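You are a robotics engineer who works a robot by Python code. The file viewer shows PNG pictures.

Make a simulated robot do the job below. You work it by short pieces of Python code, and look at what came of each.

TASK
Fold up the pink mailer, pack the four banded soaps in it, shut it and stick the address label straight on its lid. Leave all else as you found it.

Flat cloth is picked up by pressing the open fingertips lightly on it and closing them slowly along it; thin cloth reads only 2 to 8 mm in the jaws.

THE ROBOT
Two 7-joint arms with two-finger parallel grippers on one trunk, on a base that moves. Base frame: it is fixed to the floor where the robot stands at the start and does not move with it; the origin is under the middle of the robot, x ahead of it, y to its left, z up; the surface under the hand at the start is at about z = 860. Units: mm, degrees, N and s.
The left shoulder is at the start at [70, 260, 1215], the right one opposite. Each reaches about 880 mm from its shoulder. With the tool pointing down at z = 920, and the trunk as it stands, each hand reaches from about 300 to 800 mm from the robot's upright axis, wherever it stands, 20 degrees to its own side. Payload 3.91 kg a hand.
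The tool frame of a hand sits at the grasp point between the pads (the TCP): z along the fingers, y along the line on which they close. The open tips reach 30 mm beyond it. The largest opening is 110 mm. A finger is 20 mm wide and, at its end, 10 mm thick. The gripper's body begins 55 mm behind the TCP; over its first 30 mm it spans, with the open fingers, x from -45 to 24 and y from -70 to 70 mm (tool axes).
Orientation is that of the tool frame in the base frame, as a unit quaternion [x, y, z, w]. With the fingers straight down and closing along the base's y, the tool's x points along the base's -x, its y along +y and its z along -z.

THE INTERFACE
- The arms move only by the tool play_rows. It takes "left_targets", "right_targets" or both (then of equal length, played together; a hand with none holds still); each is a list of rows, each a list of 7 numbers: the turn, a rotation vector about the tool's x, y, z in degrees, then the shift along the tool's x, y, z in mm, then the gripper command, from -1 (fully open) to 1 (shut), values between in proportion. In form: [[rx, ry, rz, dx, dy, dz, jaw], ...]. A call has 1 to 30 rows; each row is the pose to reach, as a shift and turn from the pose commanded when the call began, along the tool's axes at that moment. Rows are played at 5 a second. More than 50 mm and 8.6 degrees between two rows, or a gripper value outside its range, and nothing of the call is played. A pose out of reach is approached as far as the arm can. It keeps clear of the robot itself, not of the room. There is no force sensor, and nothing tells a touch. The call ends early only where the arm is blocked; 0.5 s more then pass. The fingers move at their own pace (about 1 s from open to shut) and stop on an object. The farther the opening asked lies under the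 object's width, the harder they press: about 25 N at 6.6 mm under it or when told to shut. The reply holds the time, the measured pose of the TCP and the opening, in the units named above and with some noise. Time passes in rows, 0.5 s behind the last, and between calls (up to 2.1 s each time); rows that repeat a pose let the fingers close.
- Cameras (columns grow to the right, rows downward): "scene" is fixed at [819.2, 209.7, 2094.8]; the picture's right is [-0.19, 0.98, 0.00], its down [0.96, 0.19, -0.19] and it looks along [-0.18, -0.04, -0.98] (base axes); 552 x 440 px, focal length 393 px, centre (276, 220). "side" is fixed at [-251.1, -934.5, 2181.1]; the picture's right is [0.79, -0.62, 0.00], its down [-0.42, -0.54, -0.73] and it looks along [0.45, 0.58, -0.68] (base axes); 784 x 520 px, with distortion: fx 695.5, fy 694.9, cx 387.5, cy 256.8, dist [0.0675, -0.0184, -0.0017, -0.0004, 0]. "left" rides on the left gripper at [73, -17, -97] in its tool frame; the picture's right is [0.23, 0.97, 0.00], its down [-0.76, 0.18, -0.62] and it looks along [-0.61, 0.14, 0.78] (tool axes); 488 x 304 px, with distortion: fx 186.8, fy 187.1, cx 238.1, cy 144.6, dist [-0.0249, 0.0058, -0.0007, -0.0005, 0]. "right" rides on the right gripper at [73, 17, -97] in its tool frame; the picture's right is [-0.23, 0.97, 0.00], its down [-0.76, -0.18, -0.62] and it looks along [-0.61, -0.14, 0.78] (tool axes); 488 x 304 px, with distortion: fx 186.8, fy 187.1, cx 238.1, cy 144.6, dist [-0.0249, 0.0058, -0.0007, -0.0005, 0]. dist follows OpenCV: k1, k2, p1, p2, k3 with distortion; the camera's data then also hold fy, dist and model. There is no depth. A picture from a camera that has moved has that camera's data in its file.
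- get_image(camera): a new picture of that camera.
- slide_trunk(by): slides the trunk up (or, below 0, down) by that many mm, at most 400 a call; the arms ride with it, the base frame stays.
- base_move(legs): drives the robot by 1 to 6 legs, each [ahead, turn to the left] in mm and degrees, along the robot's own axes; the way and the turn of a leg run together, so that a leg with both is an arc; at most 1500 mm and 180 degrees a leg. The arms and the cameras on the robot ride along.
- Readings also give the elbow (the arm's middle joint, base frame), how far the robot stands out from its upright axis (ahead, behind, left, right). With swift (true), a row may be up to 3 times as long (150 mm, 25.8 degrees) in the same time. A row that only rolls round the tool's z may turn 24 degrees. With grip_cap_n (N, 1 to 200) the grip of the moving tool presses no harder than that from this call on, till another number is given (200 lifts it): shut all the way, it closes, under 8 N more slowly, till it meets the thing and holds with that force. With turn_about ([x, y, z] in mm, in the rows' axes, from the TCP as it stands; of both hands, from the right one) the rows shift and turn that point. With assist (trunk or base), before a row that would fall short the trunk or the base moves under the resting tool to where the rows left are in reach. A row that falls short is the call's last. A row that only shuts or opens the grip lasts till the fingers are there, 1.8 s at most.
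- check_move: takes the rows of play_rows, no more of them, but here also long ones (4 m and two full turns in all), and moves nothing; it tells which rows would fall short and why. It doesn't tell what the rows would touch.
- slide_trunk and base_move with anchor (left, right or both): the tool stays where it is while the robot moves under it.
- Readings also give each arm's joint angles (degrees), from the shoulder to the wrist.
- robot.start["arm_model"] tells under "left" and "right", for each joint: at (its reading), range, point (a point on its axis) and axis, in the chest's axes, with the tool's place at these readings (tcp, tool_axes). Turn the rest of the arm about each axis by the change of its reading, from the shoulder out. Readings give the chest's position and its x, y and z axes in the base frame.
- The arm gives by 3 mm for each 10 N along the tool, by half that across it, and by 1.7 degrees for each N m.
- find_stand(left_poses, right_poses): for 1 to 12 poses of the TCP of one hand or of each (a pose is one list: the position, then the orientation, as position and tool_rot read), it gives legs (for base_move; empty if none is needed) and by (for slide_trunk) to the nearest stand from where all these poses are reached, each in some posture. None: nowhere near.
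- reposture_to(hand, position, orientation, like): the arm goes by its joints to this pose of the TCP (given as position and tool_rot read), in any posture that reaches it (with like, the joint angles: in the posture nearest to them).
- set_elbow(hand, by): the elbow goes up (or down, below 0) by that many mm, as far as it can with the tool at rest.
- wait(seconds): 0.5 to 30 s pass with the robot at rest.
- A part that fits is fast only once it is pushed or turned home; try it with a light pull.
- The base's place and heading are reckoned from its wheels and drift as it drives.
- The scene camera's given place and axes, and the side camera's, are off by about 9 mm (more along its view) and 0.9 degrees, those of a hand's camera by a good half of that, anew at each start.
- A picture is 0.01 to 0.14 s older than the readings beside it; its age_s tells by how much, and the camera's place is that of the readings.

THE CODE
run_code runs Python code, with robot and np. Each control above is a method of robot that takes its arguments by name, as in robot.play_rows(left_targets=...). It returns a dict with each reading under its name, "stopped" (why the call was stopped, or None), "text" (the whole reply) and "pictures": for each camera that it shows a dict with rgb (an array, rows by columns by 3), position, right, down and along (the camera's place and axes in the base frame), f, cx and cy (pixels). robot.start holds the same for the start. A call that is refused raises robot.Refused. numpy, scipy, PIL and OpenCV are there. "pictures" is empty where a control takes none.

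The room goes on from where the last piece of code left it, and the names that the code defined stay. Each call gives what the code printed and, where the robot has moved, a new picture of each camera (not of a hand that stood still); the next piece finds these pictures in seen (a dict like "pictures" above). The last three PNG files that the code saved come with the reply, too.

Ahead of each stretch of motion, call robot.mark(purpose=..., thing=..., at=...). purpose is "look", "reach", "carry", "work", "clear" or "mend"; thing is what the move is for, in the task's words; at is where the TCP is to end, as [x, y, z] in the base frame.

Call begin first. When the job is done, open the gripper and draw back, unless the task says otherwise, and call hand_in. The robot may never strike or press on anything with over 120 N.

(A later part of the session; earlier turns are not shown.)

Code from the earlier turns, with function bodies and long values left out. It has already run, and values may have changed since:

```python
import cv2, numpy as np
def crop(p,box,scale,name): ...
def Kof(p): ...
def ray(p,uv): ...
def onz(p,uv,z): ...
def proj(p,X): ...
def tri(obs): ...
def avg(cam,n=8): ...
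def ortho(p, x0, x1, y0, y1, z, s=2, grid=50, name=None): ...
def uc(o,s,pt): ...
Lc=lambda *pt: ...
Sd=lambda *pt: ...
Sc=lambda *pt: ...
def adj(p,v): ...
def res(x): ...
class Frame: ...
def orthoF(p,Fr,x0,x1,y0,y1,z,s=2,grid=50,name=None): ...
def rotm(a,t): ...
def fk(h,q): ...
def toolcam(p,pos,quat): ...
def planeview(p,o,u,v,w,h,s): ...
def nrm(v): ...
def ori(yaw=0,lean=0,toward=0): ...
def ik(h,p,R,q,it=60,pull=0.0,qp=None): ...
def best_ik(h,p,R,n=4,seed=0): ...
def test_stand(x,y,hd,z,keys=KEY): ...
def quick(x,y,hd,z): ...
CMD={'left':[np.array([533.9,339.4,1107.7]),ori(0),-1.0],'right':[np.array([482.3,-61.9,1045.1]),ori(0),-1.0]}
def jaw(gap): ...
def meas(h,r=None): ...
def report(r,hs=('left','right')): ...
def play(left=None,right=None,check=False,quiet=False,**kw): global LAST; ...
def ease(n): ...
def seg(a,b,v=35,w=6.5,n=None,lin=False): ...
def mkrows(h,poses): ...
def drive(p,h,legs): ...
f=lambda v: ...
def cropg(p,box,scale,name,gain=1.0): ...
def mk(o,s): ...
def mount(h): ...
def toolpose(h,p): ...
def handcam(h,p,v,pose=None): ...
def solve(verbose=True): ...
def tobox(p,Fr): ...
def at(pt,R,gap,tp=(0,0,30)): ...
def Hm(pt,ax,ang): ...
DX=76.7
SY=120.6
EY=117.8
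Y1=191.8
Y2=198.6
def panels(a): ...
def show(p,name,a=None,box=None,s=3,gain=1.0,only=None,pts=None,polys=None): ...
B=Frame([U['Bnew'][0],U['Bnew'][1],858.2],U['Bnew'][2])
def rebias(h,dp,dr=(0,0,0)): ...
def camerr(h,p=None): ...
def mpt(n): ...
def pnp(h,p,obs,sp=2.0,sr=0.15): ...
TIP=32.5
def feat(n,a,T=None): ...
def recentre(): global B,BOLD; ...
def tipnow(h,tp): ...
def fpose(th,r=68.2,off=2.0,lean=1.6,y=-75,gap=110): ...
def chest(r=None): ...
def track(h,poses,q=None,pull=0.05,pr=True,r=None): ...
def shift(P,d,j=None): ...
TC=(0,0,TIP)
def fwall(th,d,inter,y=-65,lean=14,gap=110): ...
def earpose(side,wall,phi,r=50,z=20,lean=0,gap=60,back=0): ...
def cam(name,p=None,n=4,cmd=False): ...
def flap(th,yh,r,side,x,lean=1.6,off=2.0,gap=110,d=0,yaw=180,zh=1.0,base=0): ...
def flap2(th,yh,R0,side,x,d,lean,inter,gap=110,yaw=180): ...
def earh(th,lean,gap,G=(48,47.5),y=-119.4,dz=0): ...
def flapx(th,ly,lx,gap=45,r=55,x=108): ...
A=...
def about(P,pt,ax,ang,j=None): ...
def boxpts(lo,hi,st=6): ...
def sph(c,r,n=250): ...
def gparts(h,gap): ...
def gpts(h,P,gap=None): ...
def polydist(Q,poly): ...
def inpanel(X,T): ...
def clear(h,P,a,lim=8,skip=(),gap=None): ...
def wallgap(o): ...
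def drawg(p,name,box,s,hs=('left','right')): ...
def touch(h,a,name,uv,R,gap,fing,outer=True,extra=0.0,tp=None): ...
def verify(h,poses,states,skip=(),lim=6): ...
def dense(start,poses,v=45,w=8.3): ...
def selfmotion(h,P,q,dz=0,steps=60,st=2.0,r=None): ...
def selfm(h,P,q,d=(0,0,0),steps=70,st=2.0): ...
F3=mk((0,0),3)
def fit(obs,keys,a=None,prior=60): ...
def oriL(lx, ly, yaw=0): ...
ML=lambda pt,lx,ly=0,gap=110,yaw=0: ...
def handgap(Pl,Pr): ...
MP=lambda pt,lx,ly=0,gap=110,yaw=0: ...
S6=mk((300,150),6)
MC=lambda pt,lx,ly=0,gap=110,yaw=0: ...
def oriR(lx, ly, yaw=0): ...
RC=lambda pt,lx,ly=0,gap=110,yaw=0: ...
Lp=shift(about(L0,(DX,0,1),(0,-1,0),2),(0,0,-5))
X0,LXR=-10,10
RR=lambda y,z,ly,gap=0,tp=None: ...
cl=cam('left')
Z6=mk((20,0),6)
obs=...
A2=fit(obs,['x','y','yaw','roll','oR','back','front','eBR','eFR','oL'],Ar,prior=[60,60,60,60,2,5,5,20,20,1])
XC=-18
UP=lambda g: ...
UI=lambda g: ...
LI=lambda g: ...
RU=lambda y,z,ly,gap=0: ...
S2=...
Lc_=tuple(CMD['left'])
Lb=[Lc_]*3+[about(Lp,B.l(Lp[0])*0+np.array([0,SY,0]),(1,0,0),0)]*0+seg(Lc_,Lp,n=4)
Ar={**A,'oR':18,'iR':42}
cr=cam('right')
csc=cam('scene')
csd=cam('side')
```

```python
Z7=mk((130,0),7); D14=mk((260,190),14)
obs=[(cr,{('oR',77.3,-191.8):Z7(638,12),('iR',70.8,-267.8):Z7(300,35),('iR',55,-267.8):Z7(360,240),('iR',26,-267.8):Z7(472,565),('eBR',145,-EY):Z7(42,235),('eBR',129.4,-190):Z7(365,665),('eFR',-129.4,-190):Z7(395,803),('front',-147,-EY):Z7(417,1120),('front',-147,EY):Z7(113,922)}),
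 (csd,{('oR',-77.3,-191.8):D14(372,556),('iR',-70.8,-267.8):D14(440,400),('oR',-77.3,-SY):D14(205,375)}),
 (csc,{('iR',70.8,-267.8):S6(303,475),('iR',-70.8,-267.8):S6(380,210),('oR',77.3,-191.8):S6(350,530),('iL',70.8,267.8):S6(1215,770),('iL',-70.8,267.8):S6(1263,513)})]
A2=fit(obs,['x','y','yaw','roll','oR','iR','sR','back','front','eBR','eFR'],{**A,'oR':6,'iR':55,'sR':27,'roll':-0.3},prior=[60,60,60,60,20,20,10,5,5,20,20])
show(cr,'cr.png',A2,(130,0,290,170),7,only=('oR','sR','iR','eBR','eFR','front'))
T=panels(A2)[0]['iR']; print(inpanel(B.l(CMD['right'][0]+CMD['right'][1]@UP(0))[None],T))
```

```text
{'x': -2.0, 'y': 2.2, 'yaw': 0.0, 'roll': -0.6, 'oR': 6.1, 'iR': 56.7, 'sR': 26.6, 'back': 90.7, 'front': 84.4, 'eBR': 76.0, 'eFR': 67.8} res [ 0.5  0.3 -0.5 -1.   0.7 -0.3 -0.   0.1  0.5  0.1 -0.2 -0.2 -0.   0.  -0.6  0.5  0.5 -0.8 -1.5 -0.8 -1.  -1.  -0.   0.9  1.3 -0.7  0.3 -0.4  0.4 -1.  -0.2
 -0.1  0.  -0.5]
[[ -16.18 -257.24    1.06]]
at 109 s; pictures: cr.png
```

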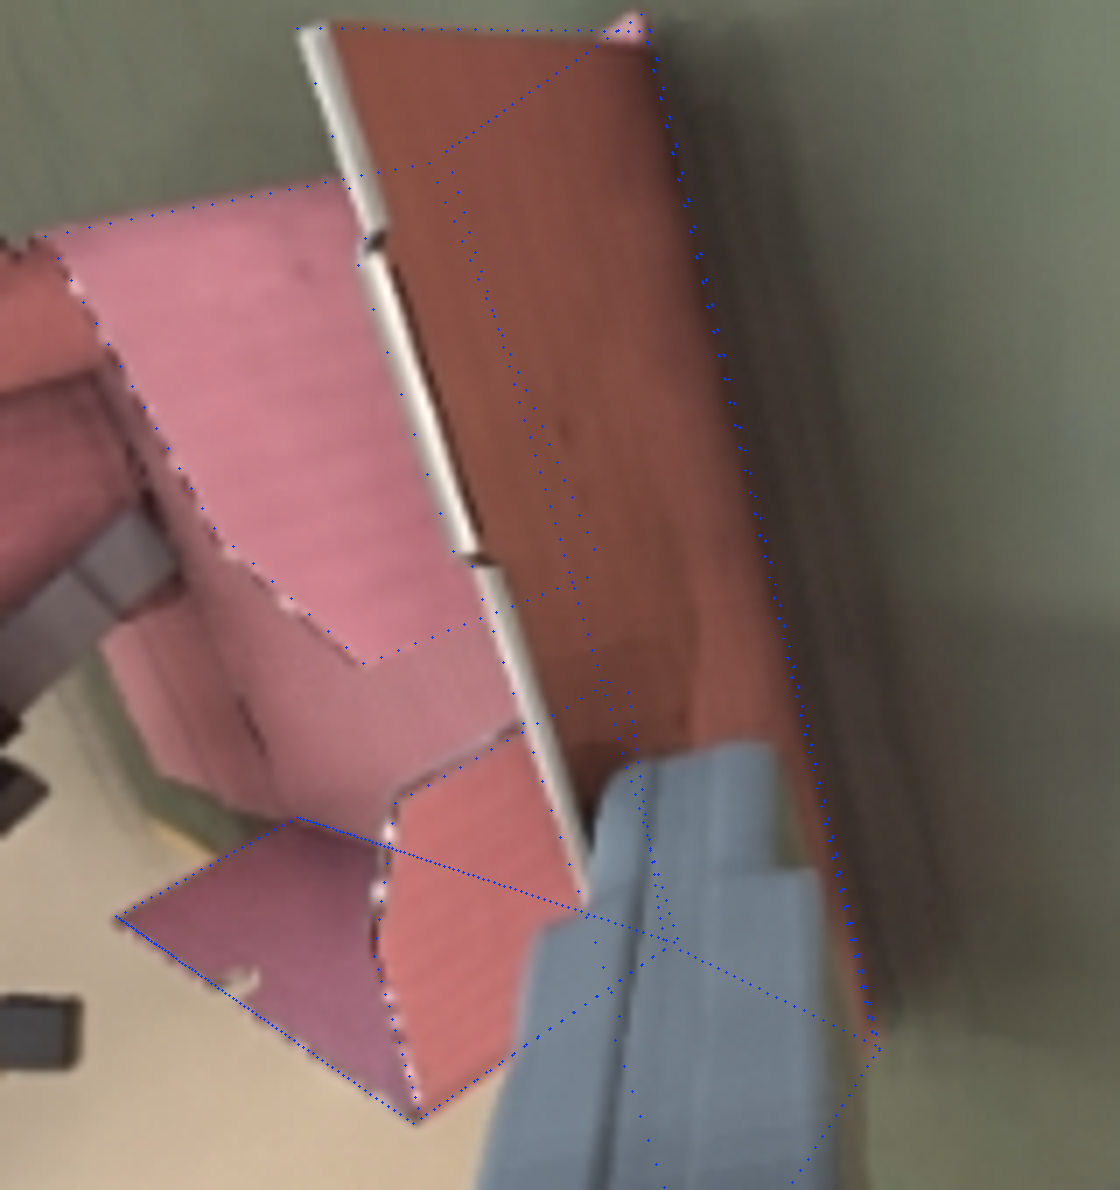

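```python
A.update({k:A2[k] for k in('x','y','yaw','back','front','eBR','eFR')}); A['x']=-1.5; A['y']=1.5; recentre()
def onI(th,ph,r,side='R',a=None,off=-0.2):
    g=-1 if side=='R' else 1
    T=panels({**(a or A),'o'+side:th,'i'+side:ph,'s'+side:ph/2})[0]['i'+side]
    return (T@np.array([0,g*(Y2+r),off,1]))[1:3]
for s in((6,57,58),(18,42,48),(28,48,44),(40,58,42),(52,69,42),(60,78,42)): print(s,np.round(onI(*s)))
Lq=tuple(CMD['left']); Lk=[about(Lq,(DX,0,1),(0,-1,0),-9*s) for s in ease(4)]
S3=[tuple(CMD['right'])]+[RU(*onI(*s),l) for s,l in(((13,50,53),47),((20,45,48),48),((28,49,44),49),((34,54,43),50),((40,58,42),51))]
robot.mark(purpose='work',thing='right side flap of the pink mailer',at=[float(v) for v in S3[-1][0]])
r=play(left=Lk,right=S3); camerr('left'); camerr('right')
A['back']=82.5; Ar={**A,'oR':40,'iR':58}
cr=cam('right'); show(cr,'cr.png',Ar,None,3); csc=cam('scene'); show(csc,'csc.png',Ar,(300,150,552,320),6); csd=cam('side'); show(csd,'csd.png',Ar,(220,90,400,280),6)
```

```text
(6, 57, 58) [-224.   63.]
(18, 42, 48) [-219.   68.]
(28, 48, 44) [-199.   82.]
(40, 58, 42) [-173.   95.]
(52, 69, 42) [-144.  101.]
(60, 78, 42) [-125.   98.]
t 110.9 stopped None chest z 1331.6
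left box [ 20.54 117.81  45.4 ] err [ 1.53 -0.45  5.17] rot [ 0.05 -0.82  0.22] gap 2.5 
    q [84.4, 15.4, -118.2, 82.6, -49.2, -10.6, 129.6] elbow [-200.  247.  424.]
right box [ -14.12 -204.2   108.3 ] err [-0.33  0.61 -0.81] rot [-0.28 -0.02  0.14] gap 0.1 
    q [59.9, 54.9, -108.9, 130.5, 2.1, -35.9, -35.0] elbow [  39. -625.  343.]
left camerr [2.51 0.58 5.86] [ 0.1  -0.94  0.18]
right camerr [-0.15  1.08 -1.02] [-0.12  0.12  0.39]
at 111 s; pictures: scene, right, left, side, cr.png, csc.png, csd.png
```

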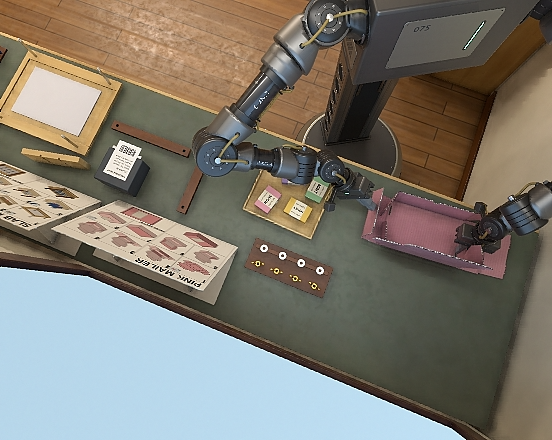

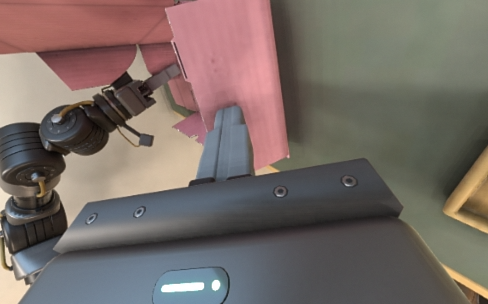

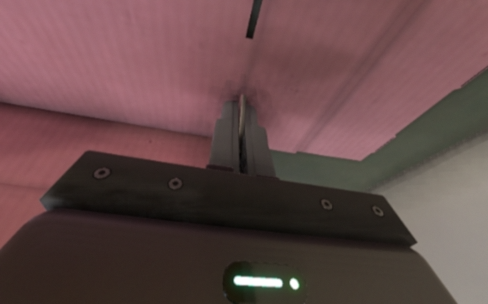

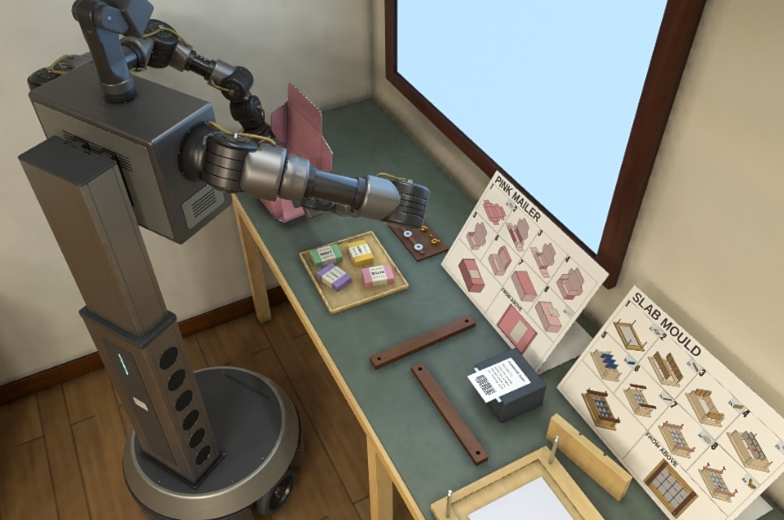

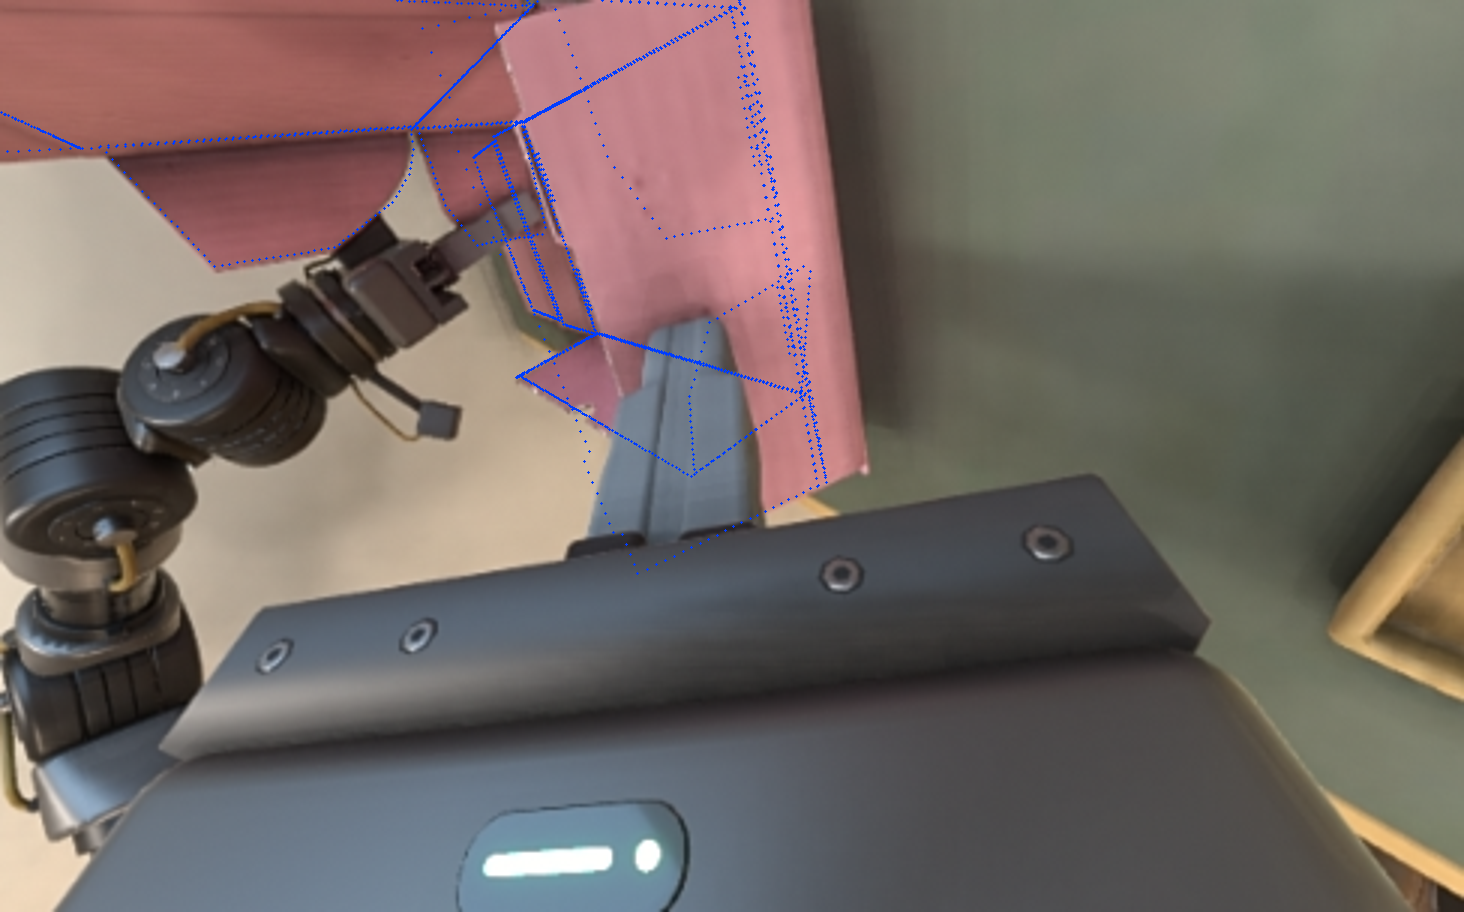

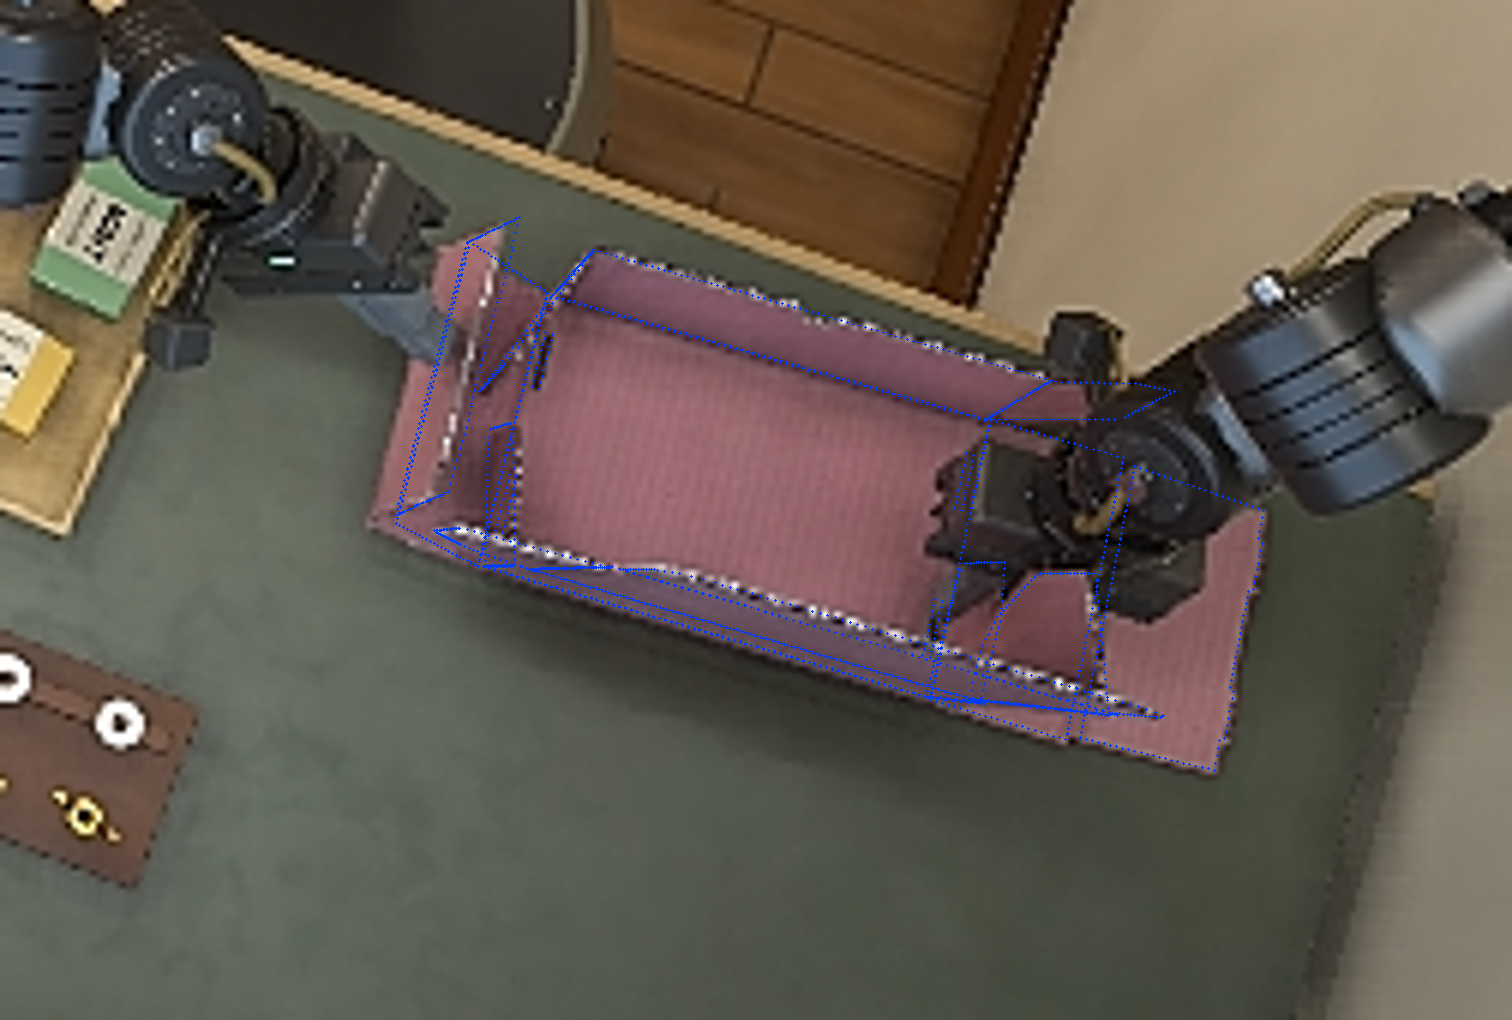

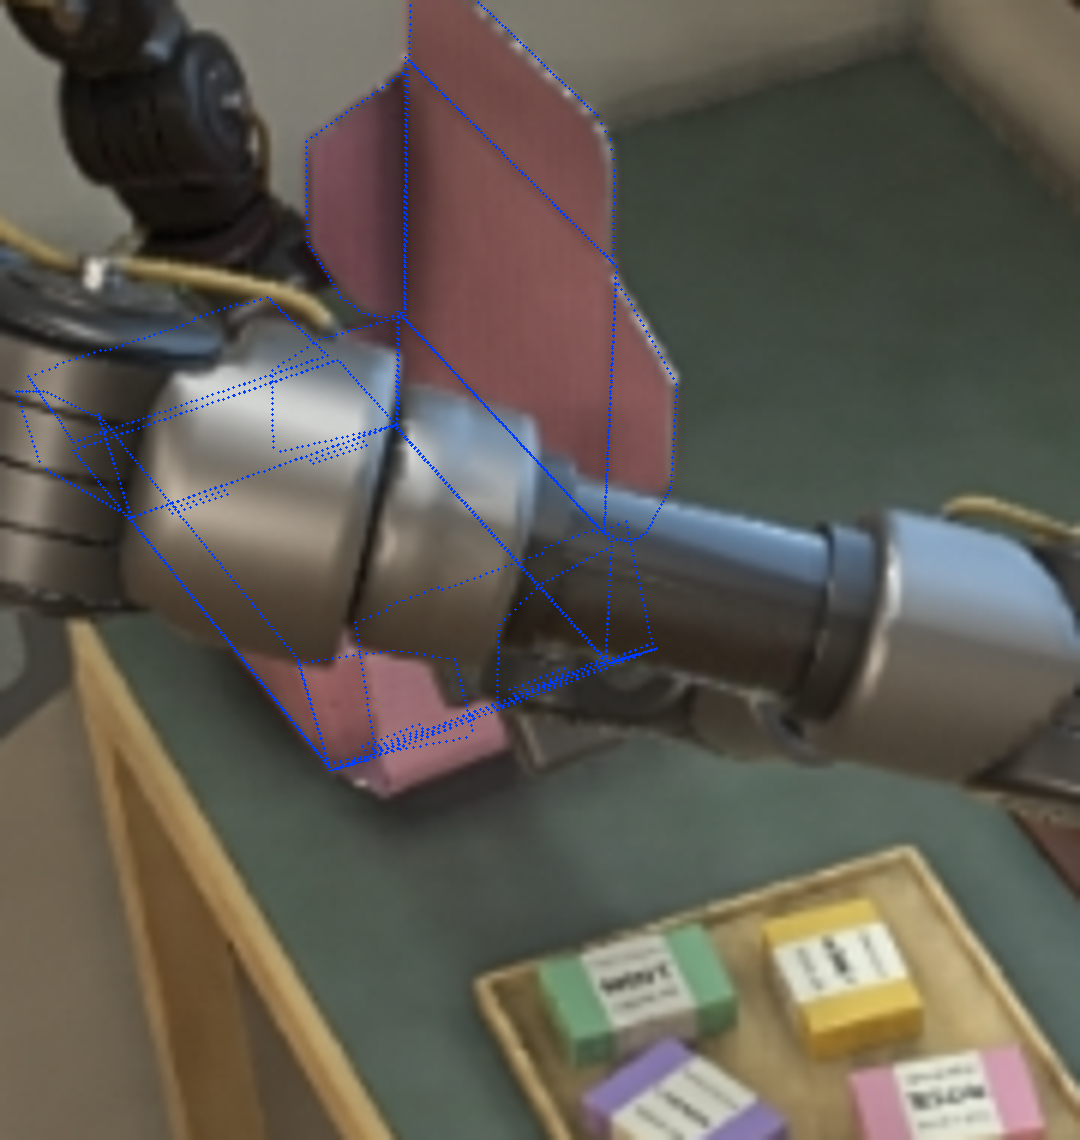

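```python
D6=mk((220,90),6)
obs=[(cr,{('oR',-77.3,-191.8):F3(866,472),('iR',70.8,-267.8):F3(496,26),('iR',55,-267.8):F3(521,116),('iR',26,-267.8):F3(563,240),('front',-147,EY):F3(515,378)}),
 (csd,{('oR',-77.3,-191.8):D6(384,797),('iR',-70.8,-267.8):D6(338,632)}),
 (csc,{('iR',70.8,-267.8):S6(435,497),('iR',-70.8,-267.8):S6(503,226),('oR',77.3,-191.8):S6(368,524),('iL',70.8,267.8):S6(1216,770),('iL',-70.8,267.8):S6(1263,513)})]
A2=fit(obs,['x','y','yaw','roll','oR','iR','sR','front'],{**A,'oR':26,'iR':78,'sR':39,'roll':-0.3},prior=[3,3,2,2,20,20,10,5])
show(cr,'cr.png',A2,None,3,only=('oR','sR','iR','front'))
T=panels(A2)[0]['iR']; print(inpanel(B.l(CMD['right'][0]+CMD['right'][1]@UP(0))[None],T))
```

```text
{'x': -0.3, 'y': 0.8, 'yaw': -0.2, 'roll': -0.4, 'oR': 25.9, 'iR': 80.9, 'sR': 44.8, 'front': 84.0} res [ 0.1  0.8 -1.1  0.2  0.2 -1.7  1.4  1.1  1.3 -0.8 -1.1 -1.3  2.8  2.   1.8 -0.1  2.2 -0.1  1.  -0.6 -0.4  0.2  0.2 -0.2]
[[ -17.2  -253.98   -2.71]]
at 111 s; pictures: cr.png
```

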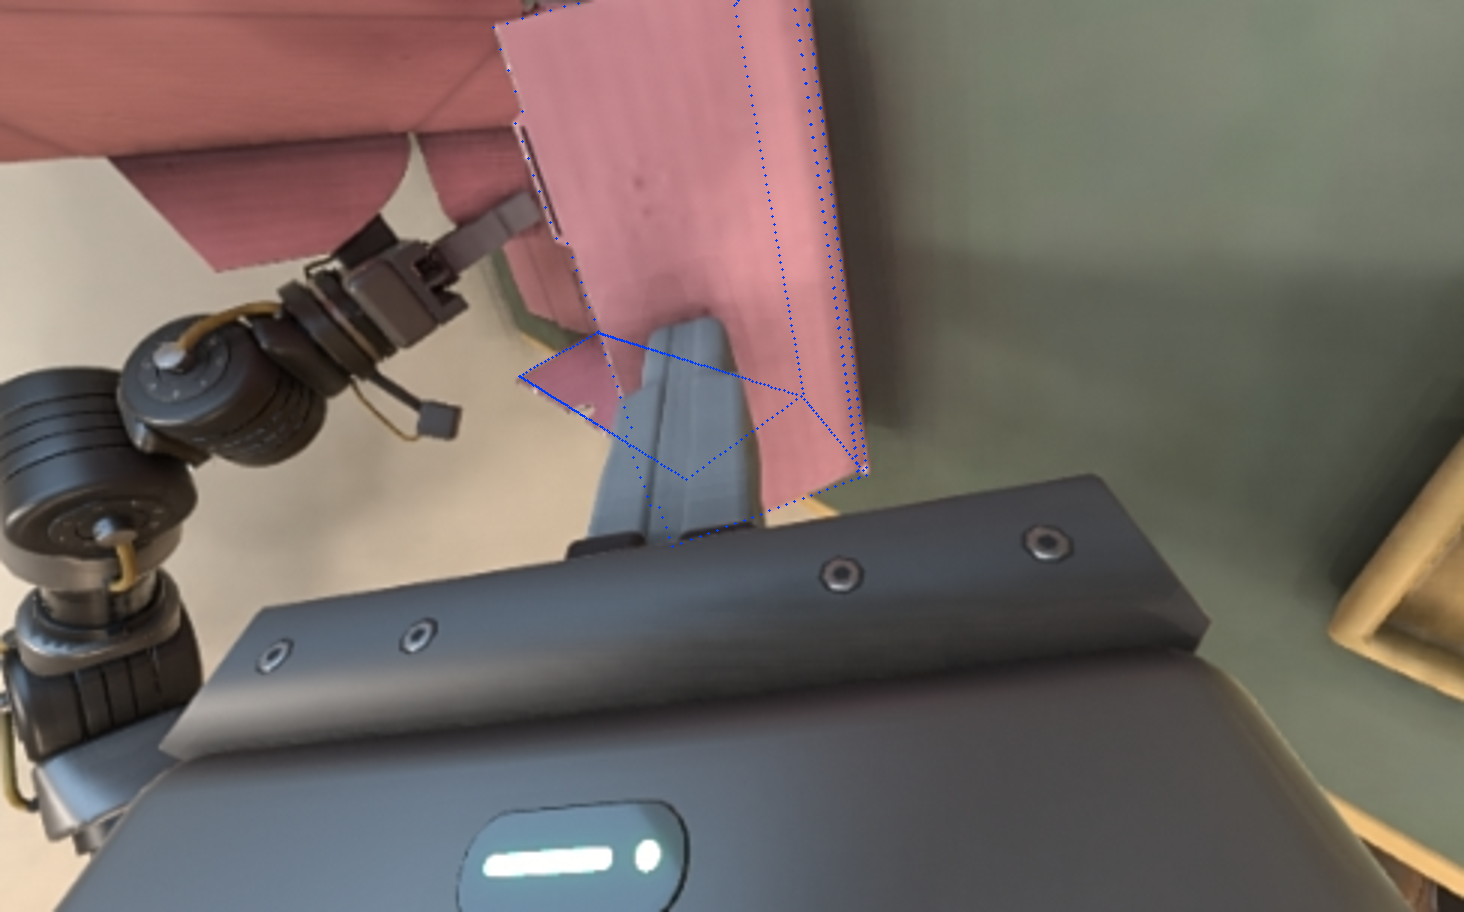

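```python
E1=[RU(*onI(th,ph,r_),l,g) for th,ph,r_,l,g in((26,83,54,51,14),(26,86,54,51,28),(26,89,54,51,42),(26,92,53,52,55),(25,96,53,52,66),(25,100,53,53,66),(24,106,53,55,66),(24,110,53,57,66))]
for P in E1:
    g=gpts('right',P); print(np.round(B.l(P[0]+P[1]@UP((1-P[2])*55))),{k:np.round(X[X[:,2].argmin()]).astype(int).tolist() for k,X in g.items() if k in('f+','c+','body','wrist')})
print(clear('right',E1[-1],{**A,'oR':24,'iR':110},25))
r=play(right=E1); camerr('right')
Ar={**A,'oR':24,'iR':110}
cr=cam('right'); show(cr,'cr.png',Ar,None,3,only=('oR','sR','iR','front')); csc=cam('scene'); show(csc,'csc.png',Ar,(300,150,552,320),6); csd=cam('side'); show(csd,'csd.png',Ar,(240,160,360,260),10,only=('oR','sR','iR','front'))
```

```text
[ -18. -171.   90.] {'body': [-47, -283, 87], 'wrist': [-48, -358, 165], 'f+': [-18, -191, 65], 'c+': [-35, -257, 108]}
[ -18. -168.   89.] {'body': [-47, -284, 80], 'wrist': [-48, -360, 159], 'f+': [-18, -197, 53], 'c+': [-35, -263, 97]}
[ -18. -165.   88.] {'body': [-47, -286, 74], 'wrist': [-48, -362, 152], 'f+': [-18, -203, 41], 'c+': [-35, -269, 85]}
[ -18. -163.   86.] {'body': [-47, -287, 65], 'wrist': [-48, -364, 142], 'f+': [-18, -208, 29], 'c+': [-35, -275, 71]}
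[ -18. -161.   84.] {'body': [-47, -289, 58], 'wrist': [-48, -366, 135], 'f+': [-18, -213, 17], 'c+': [-35, -280, 60]}
[ -18. -157.   82.] {'body': [-47, -285, 54], 'wrist': [-48, -363, 129], 'f+': [-18, -208, 15], 'c+': [-35, -276, 56]}
[ -18. -154.   78.] {'body': [-47, -280, 45], 'wrist': [-48, -361, 118], 'f+': [-18, -202, 9], 'c+': [-35, -271, 48]}
[ -18. -151.   76.] {'body': [-47, -276, 39], 'wrist': [-48, -360, 109], 'f+': [-18, -197, 5], 'c+': [-35, -267, 41]}
['f+/oR:16', 'f+/sR:17', 'f+/iR:23', 'f-/eFR:12', 'f-/iR:0']
t 113.0 stopped None chest z 1331.6
left box [ 20.45 117.7   45.4 ] err [ 1.44 -0.56  5.17] rot [ 0.05 -0.82  0.22] gap 2.5 
    q [84.4, 15.4, -118.2, 82.5, -49.2, -10.6, 129.6] elbow [-200.  247.  424.]
right box [ -12.6  -203.33   58.3 ] err [ 1.19 -1.17 -0.45] rot [0.04 0.07 0.06] gap 66.1 
    q [48.4, 53.2, -107.7, 121.0, 15.9, -24.8, -46.5] elbow [  15. -628.  301.]
right camerr [ 0.18 -1.13 -0.54] [ 0.09 -0.01  0.11]
at 113 s; pictures: scene, right, side, cr.png, csc.png, csd.png
```

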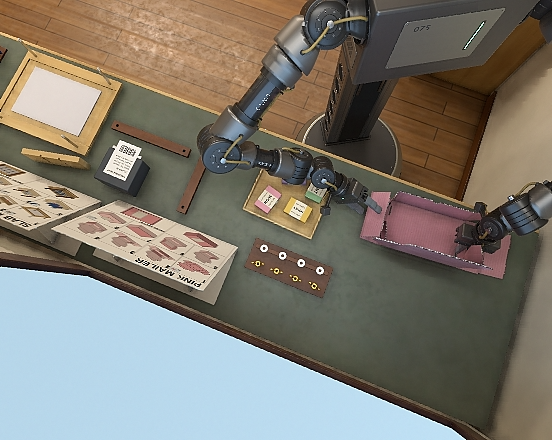

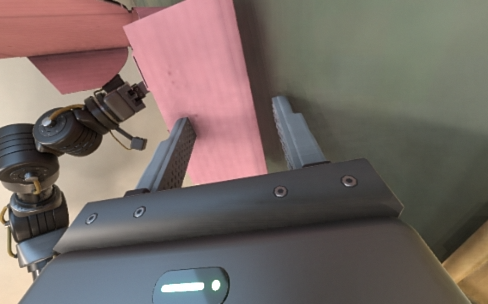

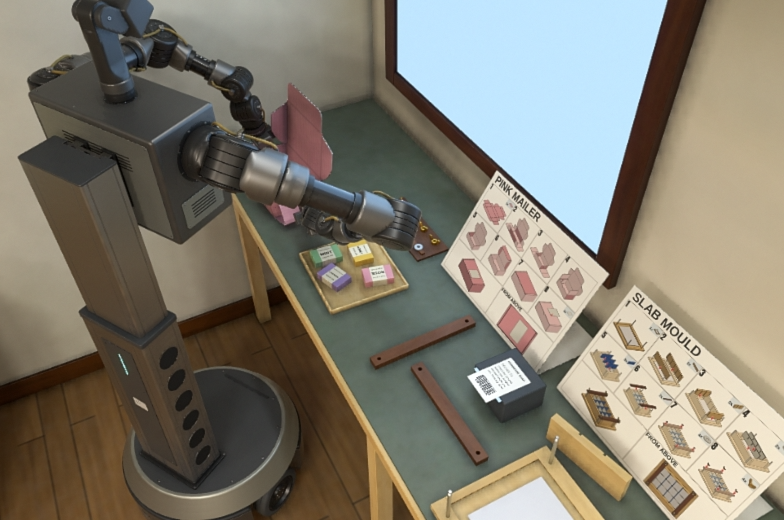

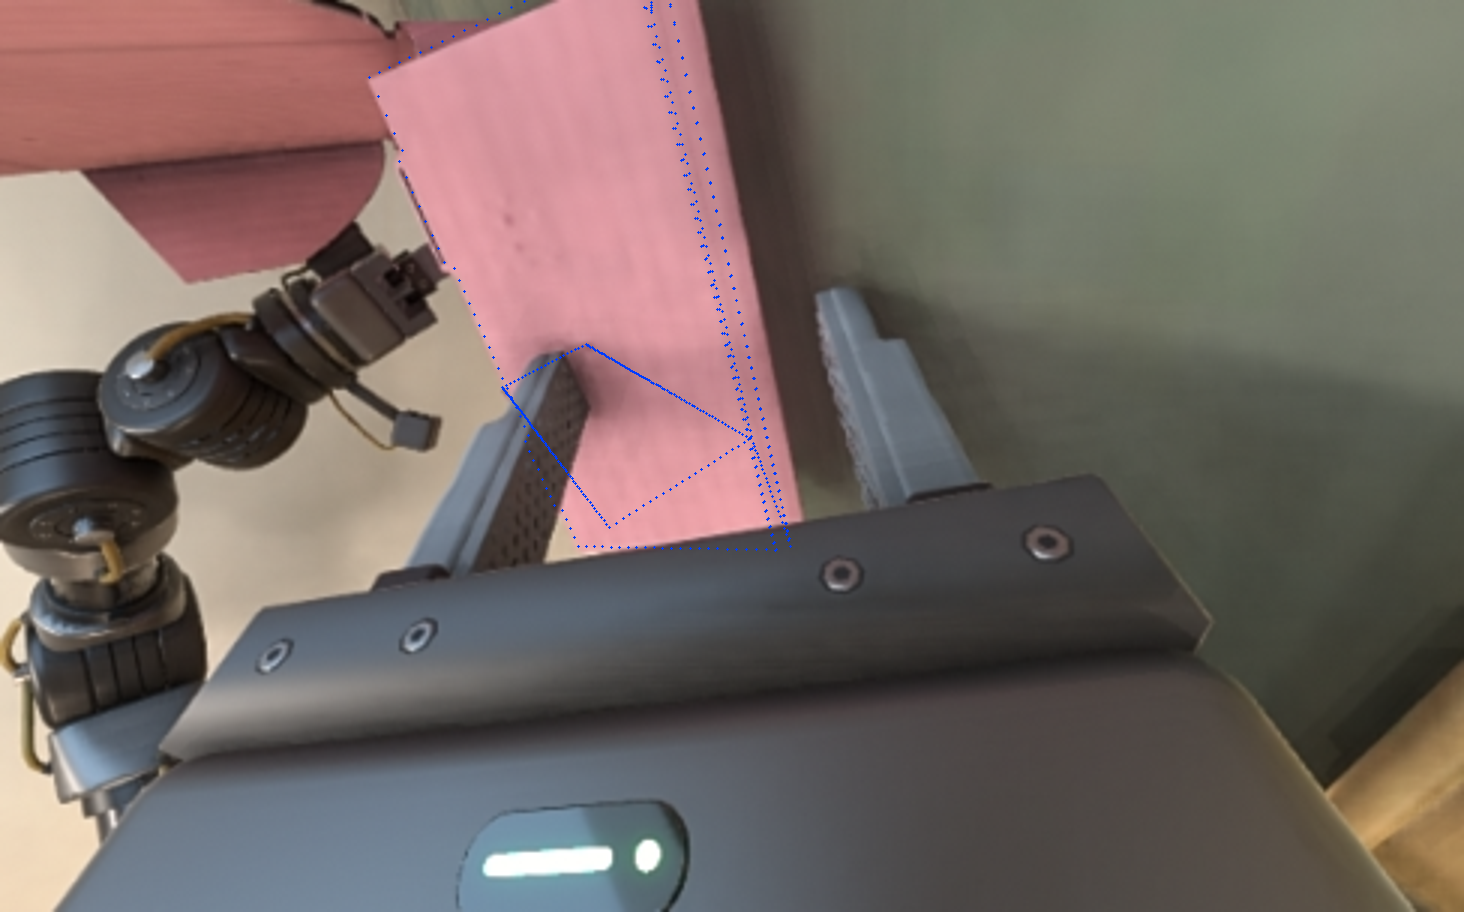

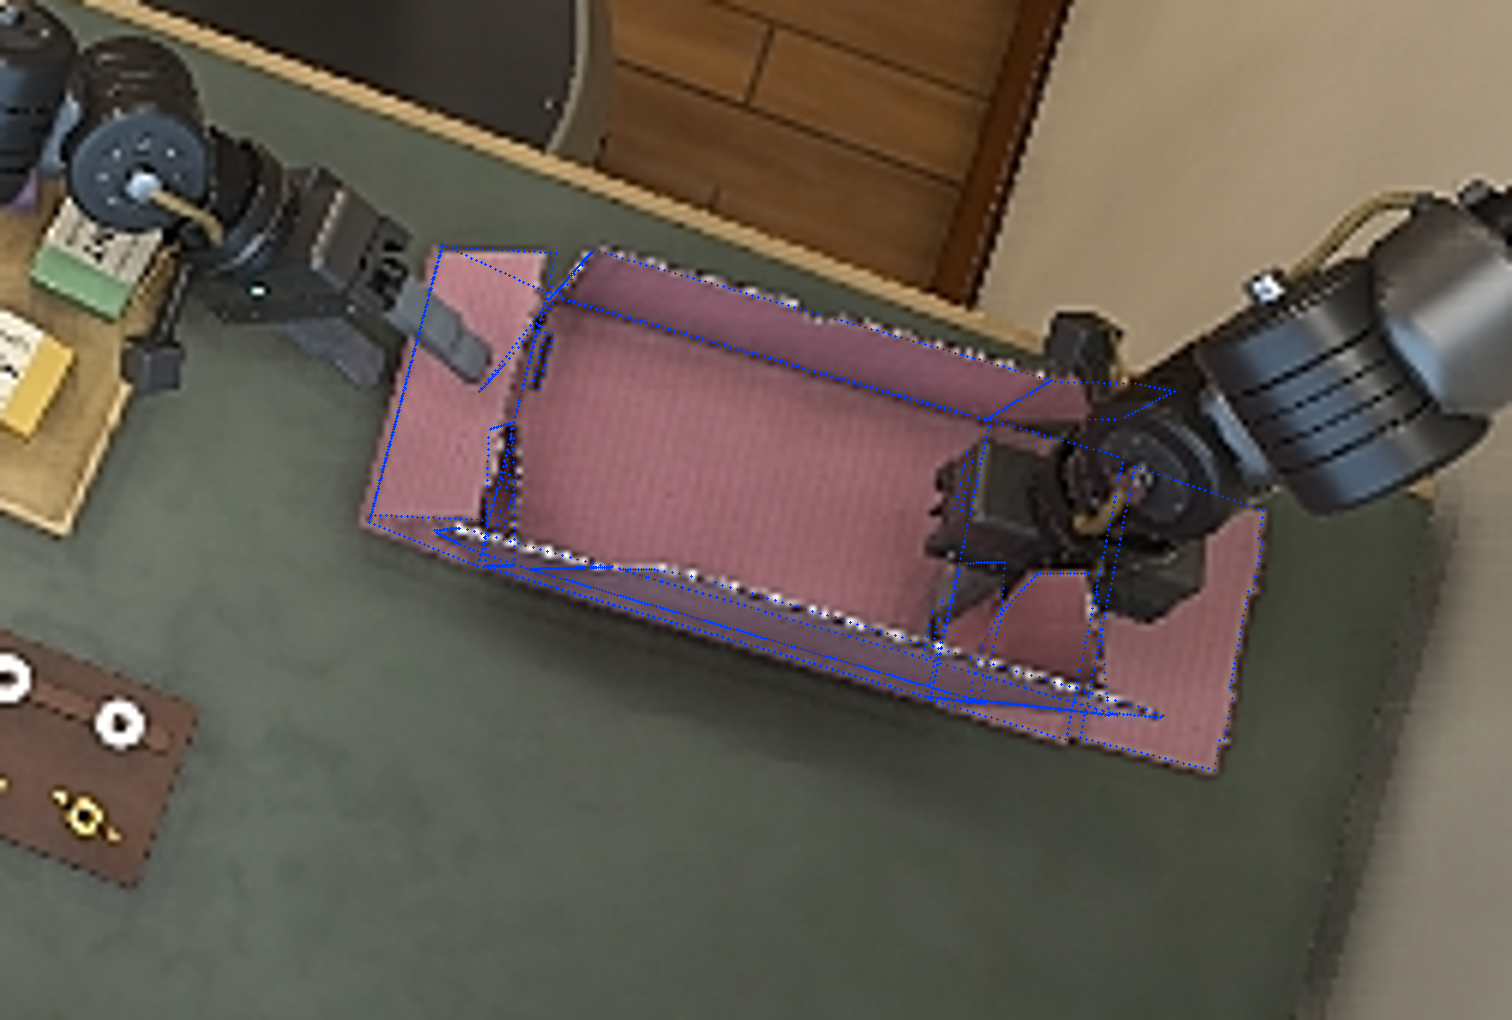

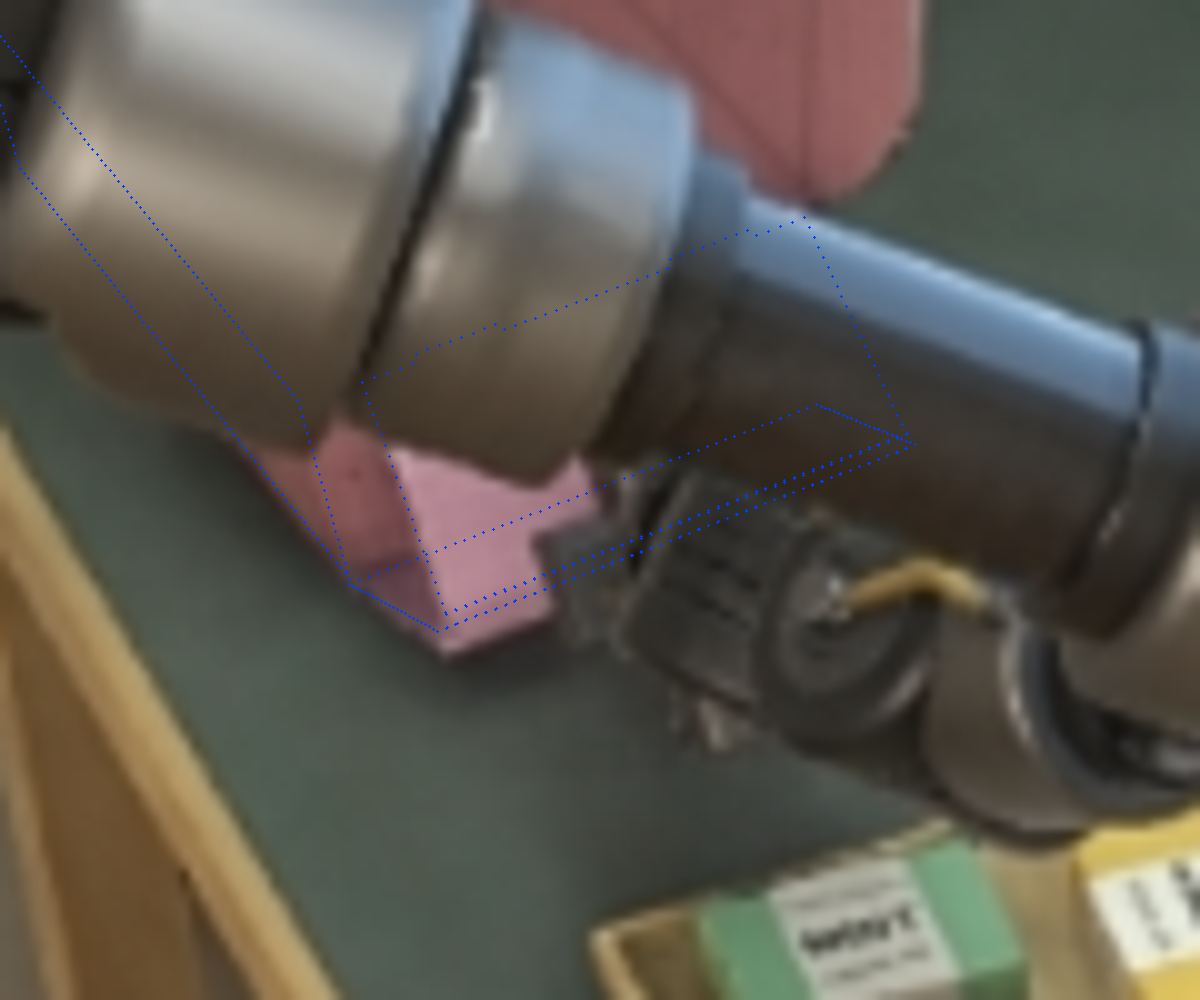

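```python
def onO(th,e,side='R',a=None,off=-0.2):
    g=-1 if side=='R' else 1
    T=panels({**(a or A),'o'+side:th})[0]['o'+side]
    return (T@np.array([0,g*(Y1-e),off,1]))[1:3]
from scipy.optimize import brentq
def cradle(th,ph,e,gap):
    p1=onO(th,e); r_=brentq(lambda r_:np.linalg.norm(onI(th,ph,r_)-p1)-gap,5,90); p2=onI(th,ph,r_)
    lam=np.degrees(np.arctan2(p2[1]-p1[1],p2[0]-p1[0]))
    return at((XC,*p1),oriR(LXR,lam,180),gap,LI(gap)),r_,lam
sts=[(22,117,8),(28,113,10),(36,108,11),(45,102,12),(55,97,13),(65,93,13),(74,91,13),(82,91,13),(89,92,13)]
E2=[]
for th,ph,e in sts:
    P,r_,lam=cradle(th,ph,e,54); E2.append(P)
    g=gpts('right',P); print(th,ph,'rI %.0f lean %.0f'%(r_,lam),np.round(B.l(P[0]+P[1]@LI(54))),{k:np.round(X[X[:,2].argmin()]).astype(int).tolist() for k,X in g.items() if k in('c+','body','wrist')},clear('right',P,{**A,'oR':th,'iR':ph,'eBR':85,'eFR':85},12,skip=('oR','sR','iR')))
print(B.l(CMD['right'][0]+CMD['right'][1]@LI(66)))
```

```text
22 117 rI 51 lean 57 [ -18. -180.   24.] {'body': [-47, -267, 45], 'wrist': [-48, -350, 115], 'c+': [-35, -255, 53]} []
28 113 rI 50 lean 57 [ -18. -175.   29.] {'body': [-47, -263, 50], 'wrist': [-48, -346, 120], 'c+': [-35, -250, 58]} []
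36 108 rI 49 lean 55 [ -18. -170.   35.] {'body': [-47, -257, 60], 'wrist': [-48, -338, 132], 'c+': [-35, -244, 67]} []
45 102 rI 48 lean 53 [ -18. -163.   42.] {'body': [-47, -249, 69], 'wrist': [-48, -328, 145], 'c+': [-35, -236, 76]} []
55 97 rI 46 lean 49 [ -18. -155.   48.] {'body': [-47, -239, 81], 'wrist': [-51, -299, 162], 'c+': [-35, -226, 87]} []
65 93 rI 45 lean 43 [ -18. -146.   53.] {'body': [-47, -226, 95], 'wrist': [-51, -278, 182], 'c+': [-35, -212, 99]} []
74 91 rI 45 lean 36 [ -18. -138.   57.] {'body': [-47, -212, 108], 'wrist': [-42, -246, 200], 'c+': [-35, -198, 111]} []
82 91 rI 45 lean 28 [ -18. -130.   58.] {'body': [-47, -196, 120], 'wrist': [-49, -209, 215], 'c+': [-35, -182, 120]} ['f+/eFR:5', 'f+/eBR:12']
89 92 rI 45 lean 20 [ -18. -123.   59.] {'body': [-47, -180, 129], 'wrist': [-52, -169, 225], 'c+': [-35, -165, 128]} ['f+/eFR:0', 'f+/eBR:10']
[ -18.   -191.84   12.69]
at 113 s; pictures: none, as the robot has not moved
```

```python
E0=at((XC,-186,14),oriR(LXR,57,180),62,LI(62))
Rs=dense(CMD['right'],[E0]+E2)
Lf=[about(Lq,(DX,0,1),(0,-1,0),-9+8.5*s) for s in ease(3)]
Ls=[tuple(CMD['left'])]*(len(Rs)-1)+Lf
r=play(left=Ls,right=Rs); camerr('right'); camerr('left')
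A.update(back=90.5,eBR=89,eFR=89); Ar={**A,'oR':89,'iR':92}
cr=cam('right'); show(cr,'cr.png',Ar,None,3); csc=cam('scene'); show(csc,'csc.png',Ar,(340,170,480,270),10); csd=cam('side'); show(csd,'csd.png',Ar,(240,140,360,240),10)
```

```text
t 115.8 stopped None chest z 1333.0
left box [ 14.38 118.06  37.3 ] err [ 0.53 -0.2   6.03] rot [ 0.12 -0.55  0.31] gap 2.5 
    q [82.5, 19.3, -119.6, 89.0, -40.6, -21.0, 128.4] elbow [-220.  266.  412.]
right box [ -14.49 -109.5   100.4 ] err [-0.7  -0.7   0.35] rot [0.43 0.05 0.41] gap 54.4 
    q [86.5, 16.1, -114.6, 117.2, -56.0, -33.8, 31.5] elbow [  94. -358.  442.]
right camerr [-1.39  0.35  0.09] [ 0.39 -0.18  0.36]
left camerr [1.64 0.08 5.46] [ 0.09 -0.69  0.35]
at 116 s; pictures: scene, right, left, side, cr.png, csc.png, csd.png
```

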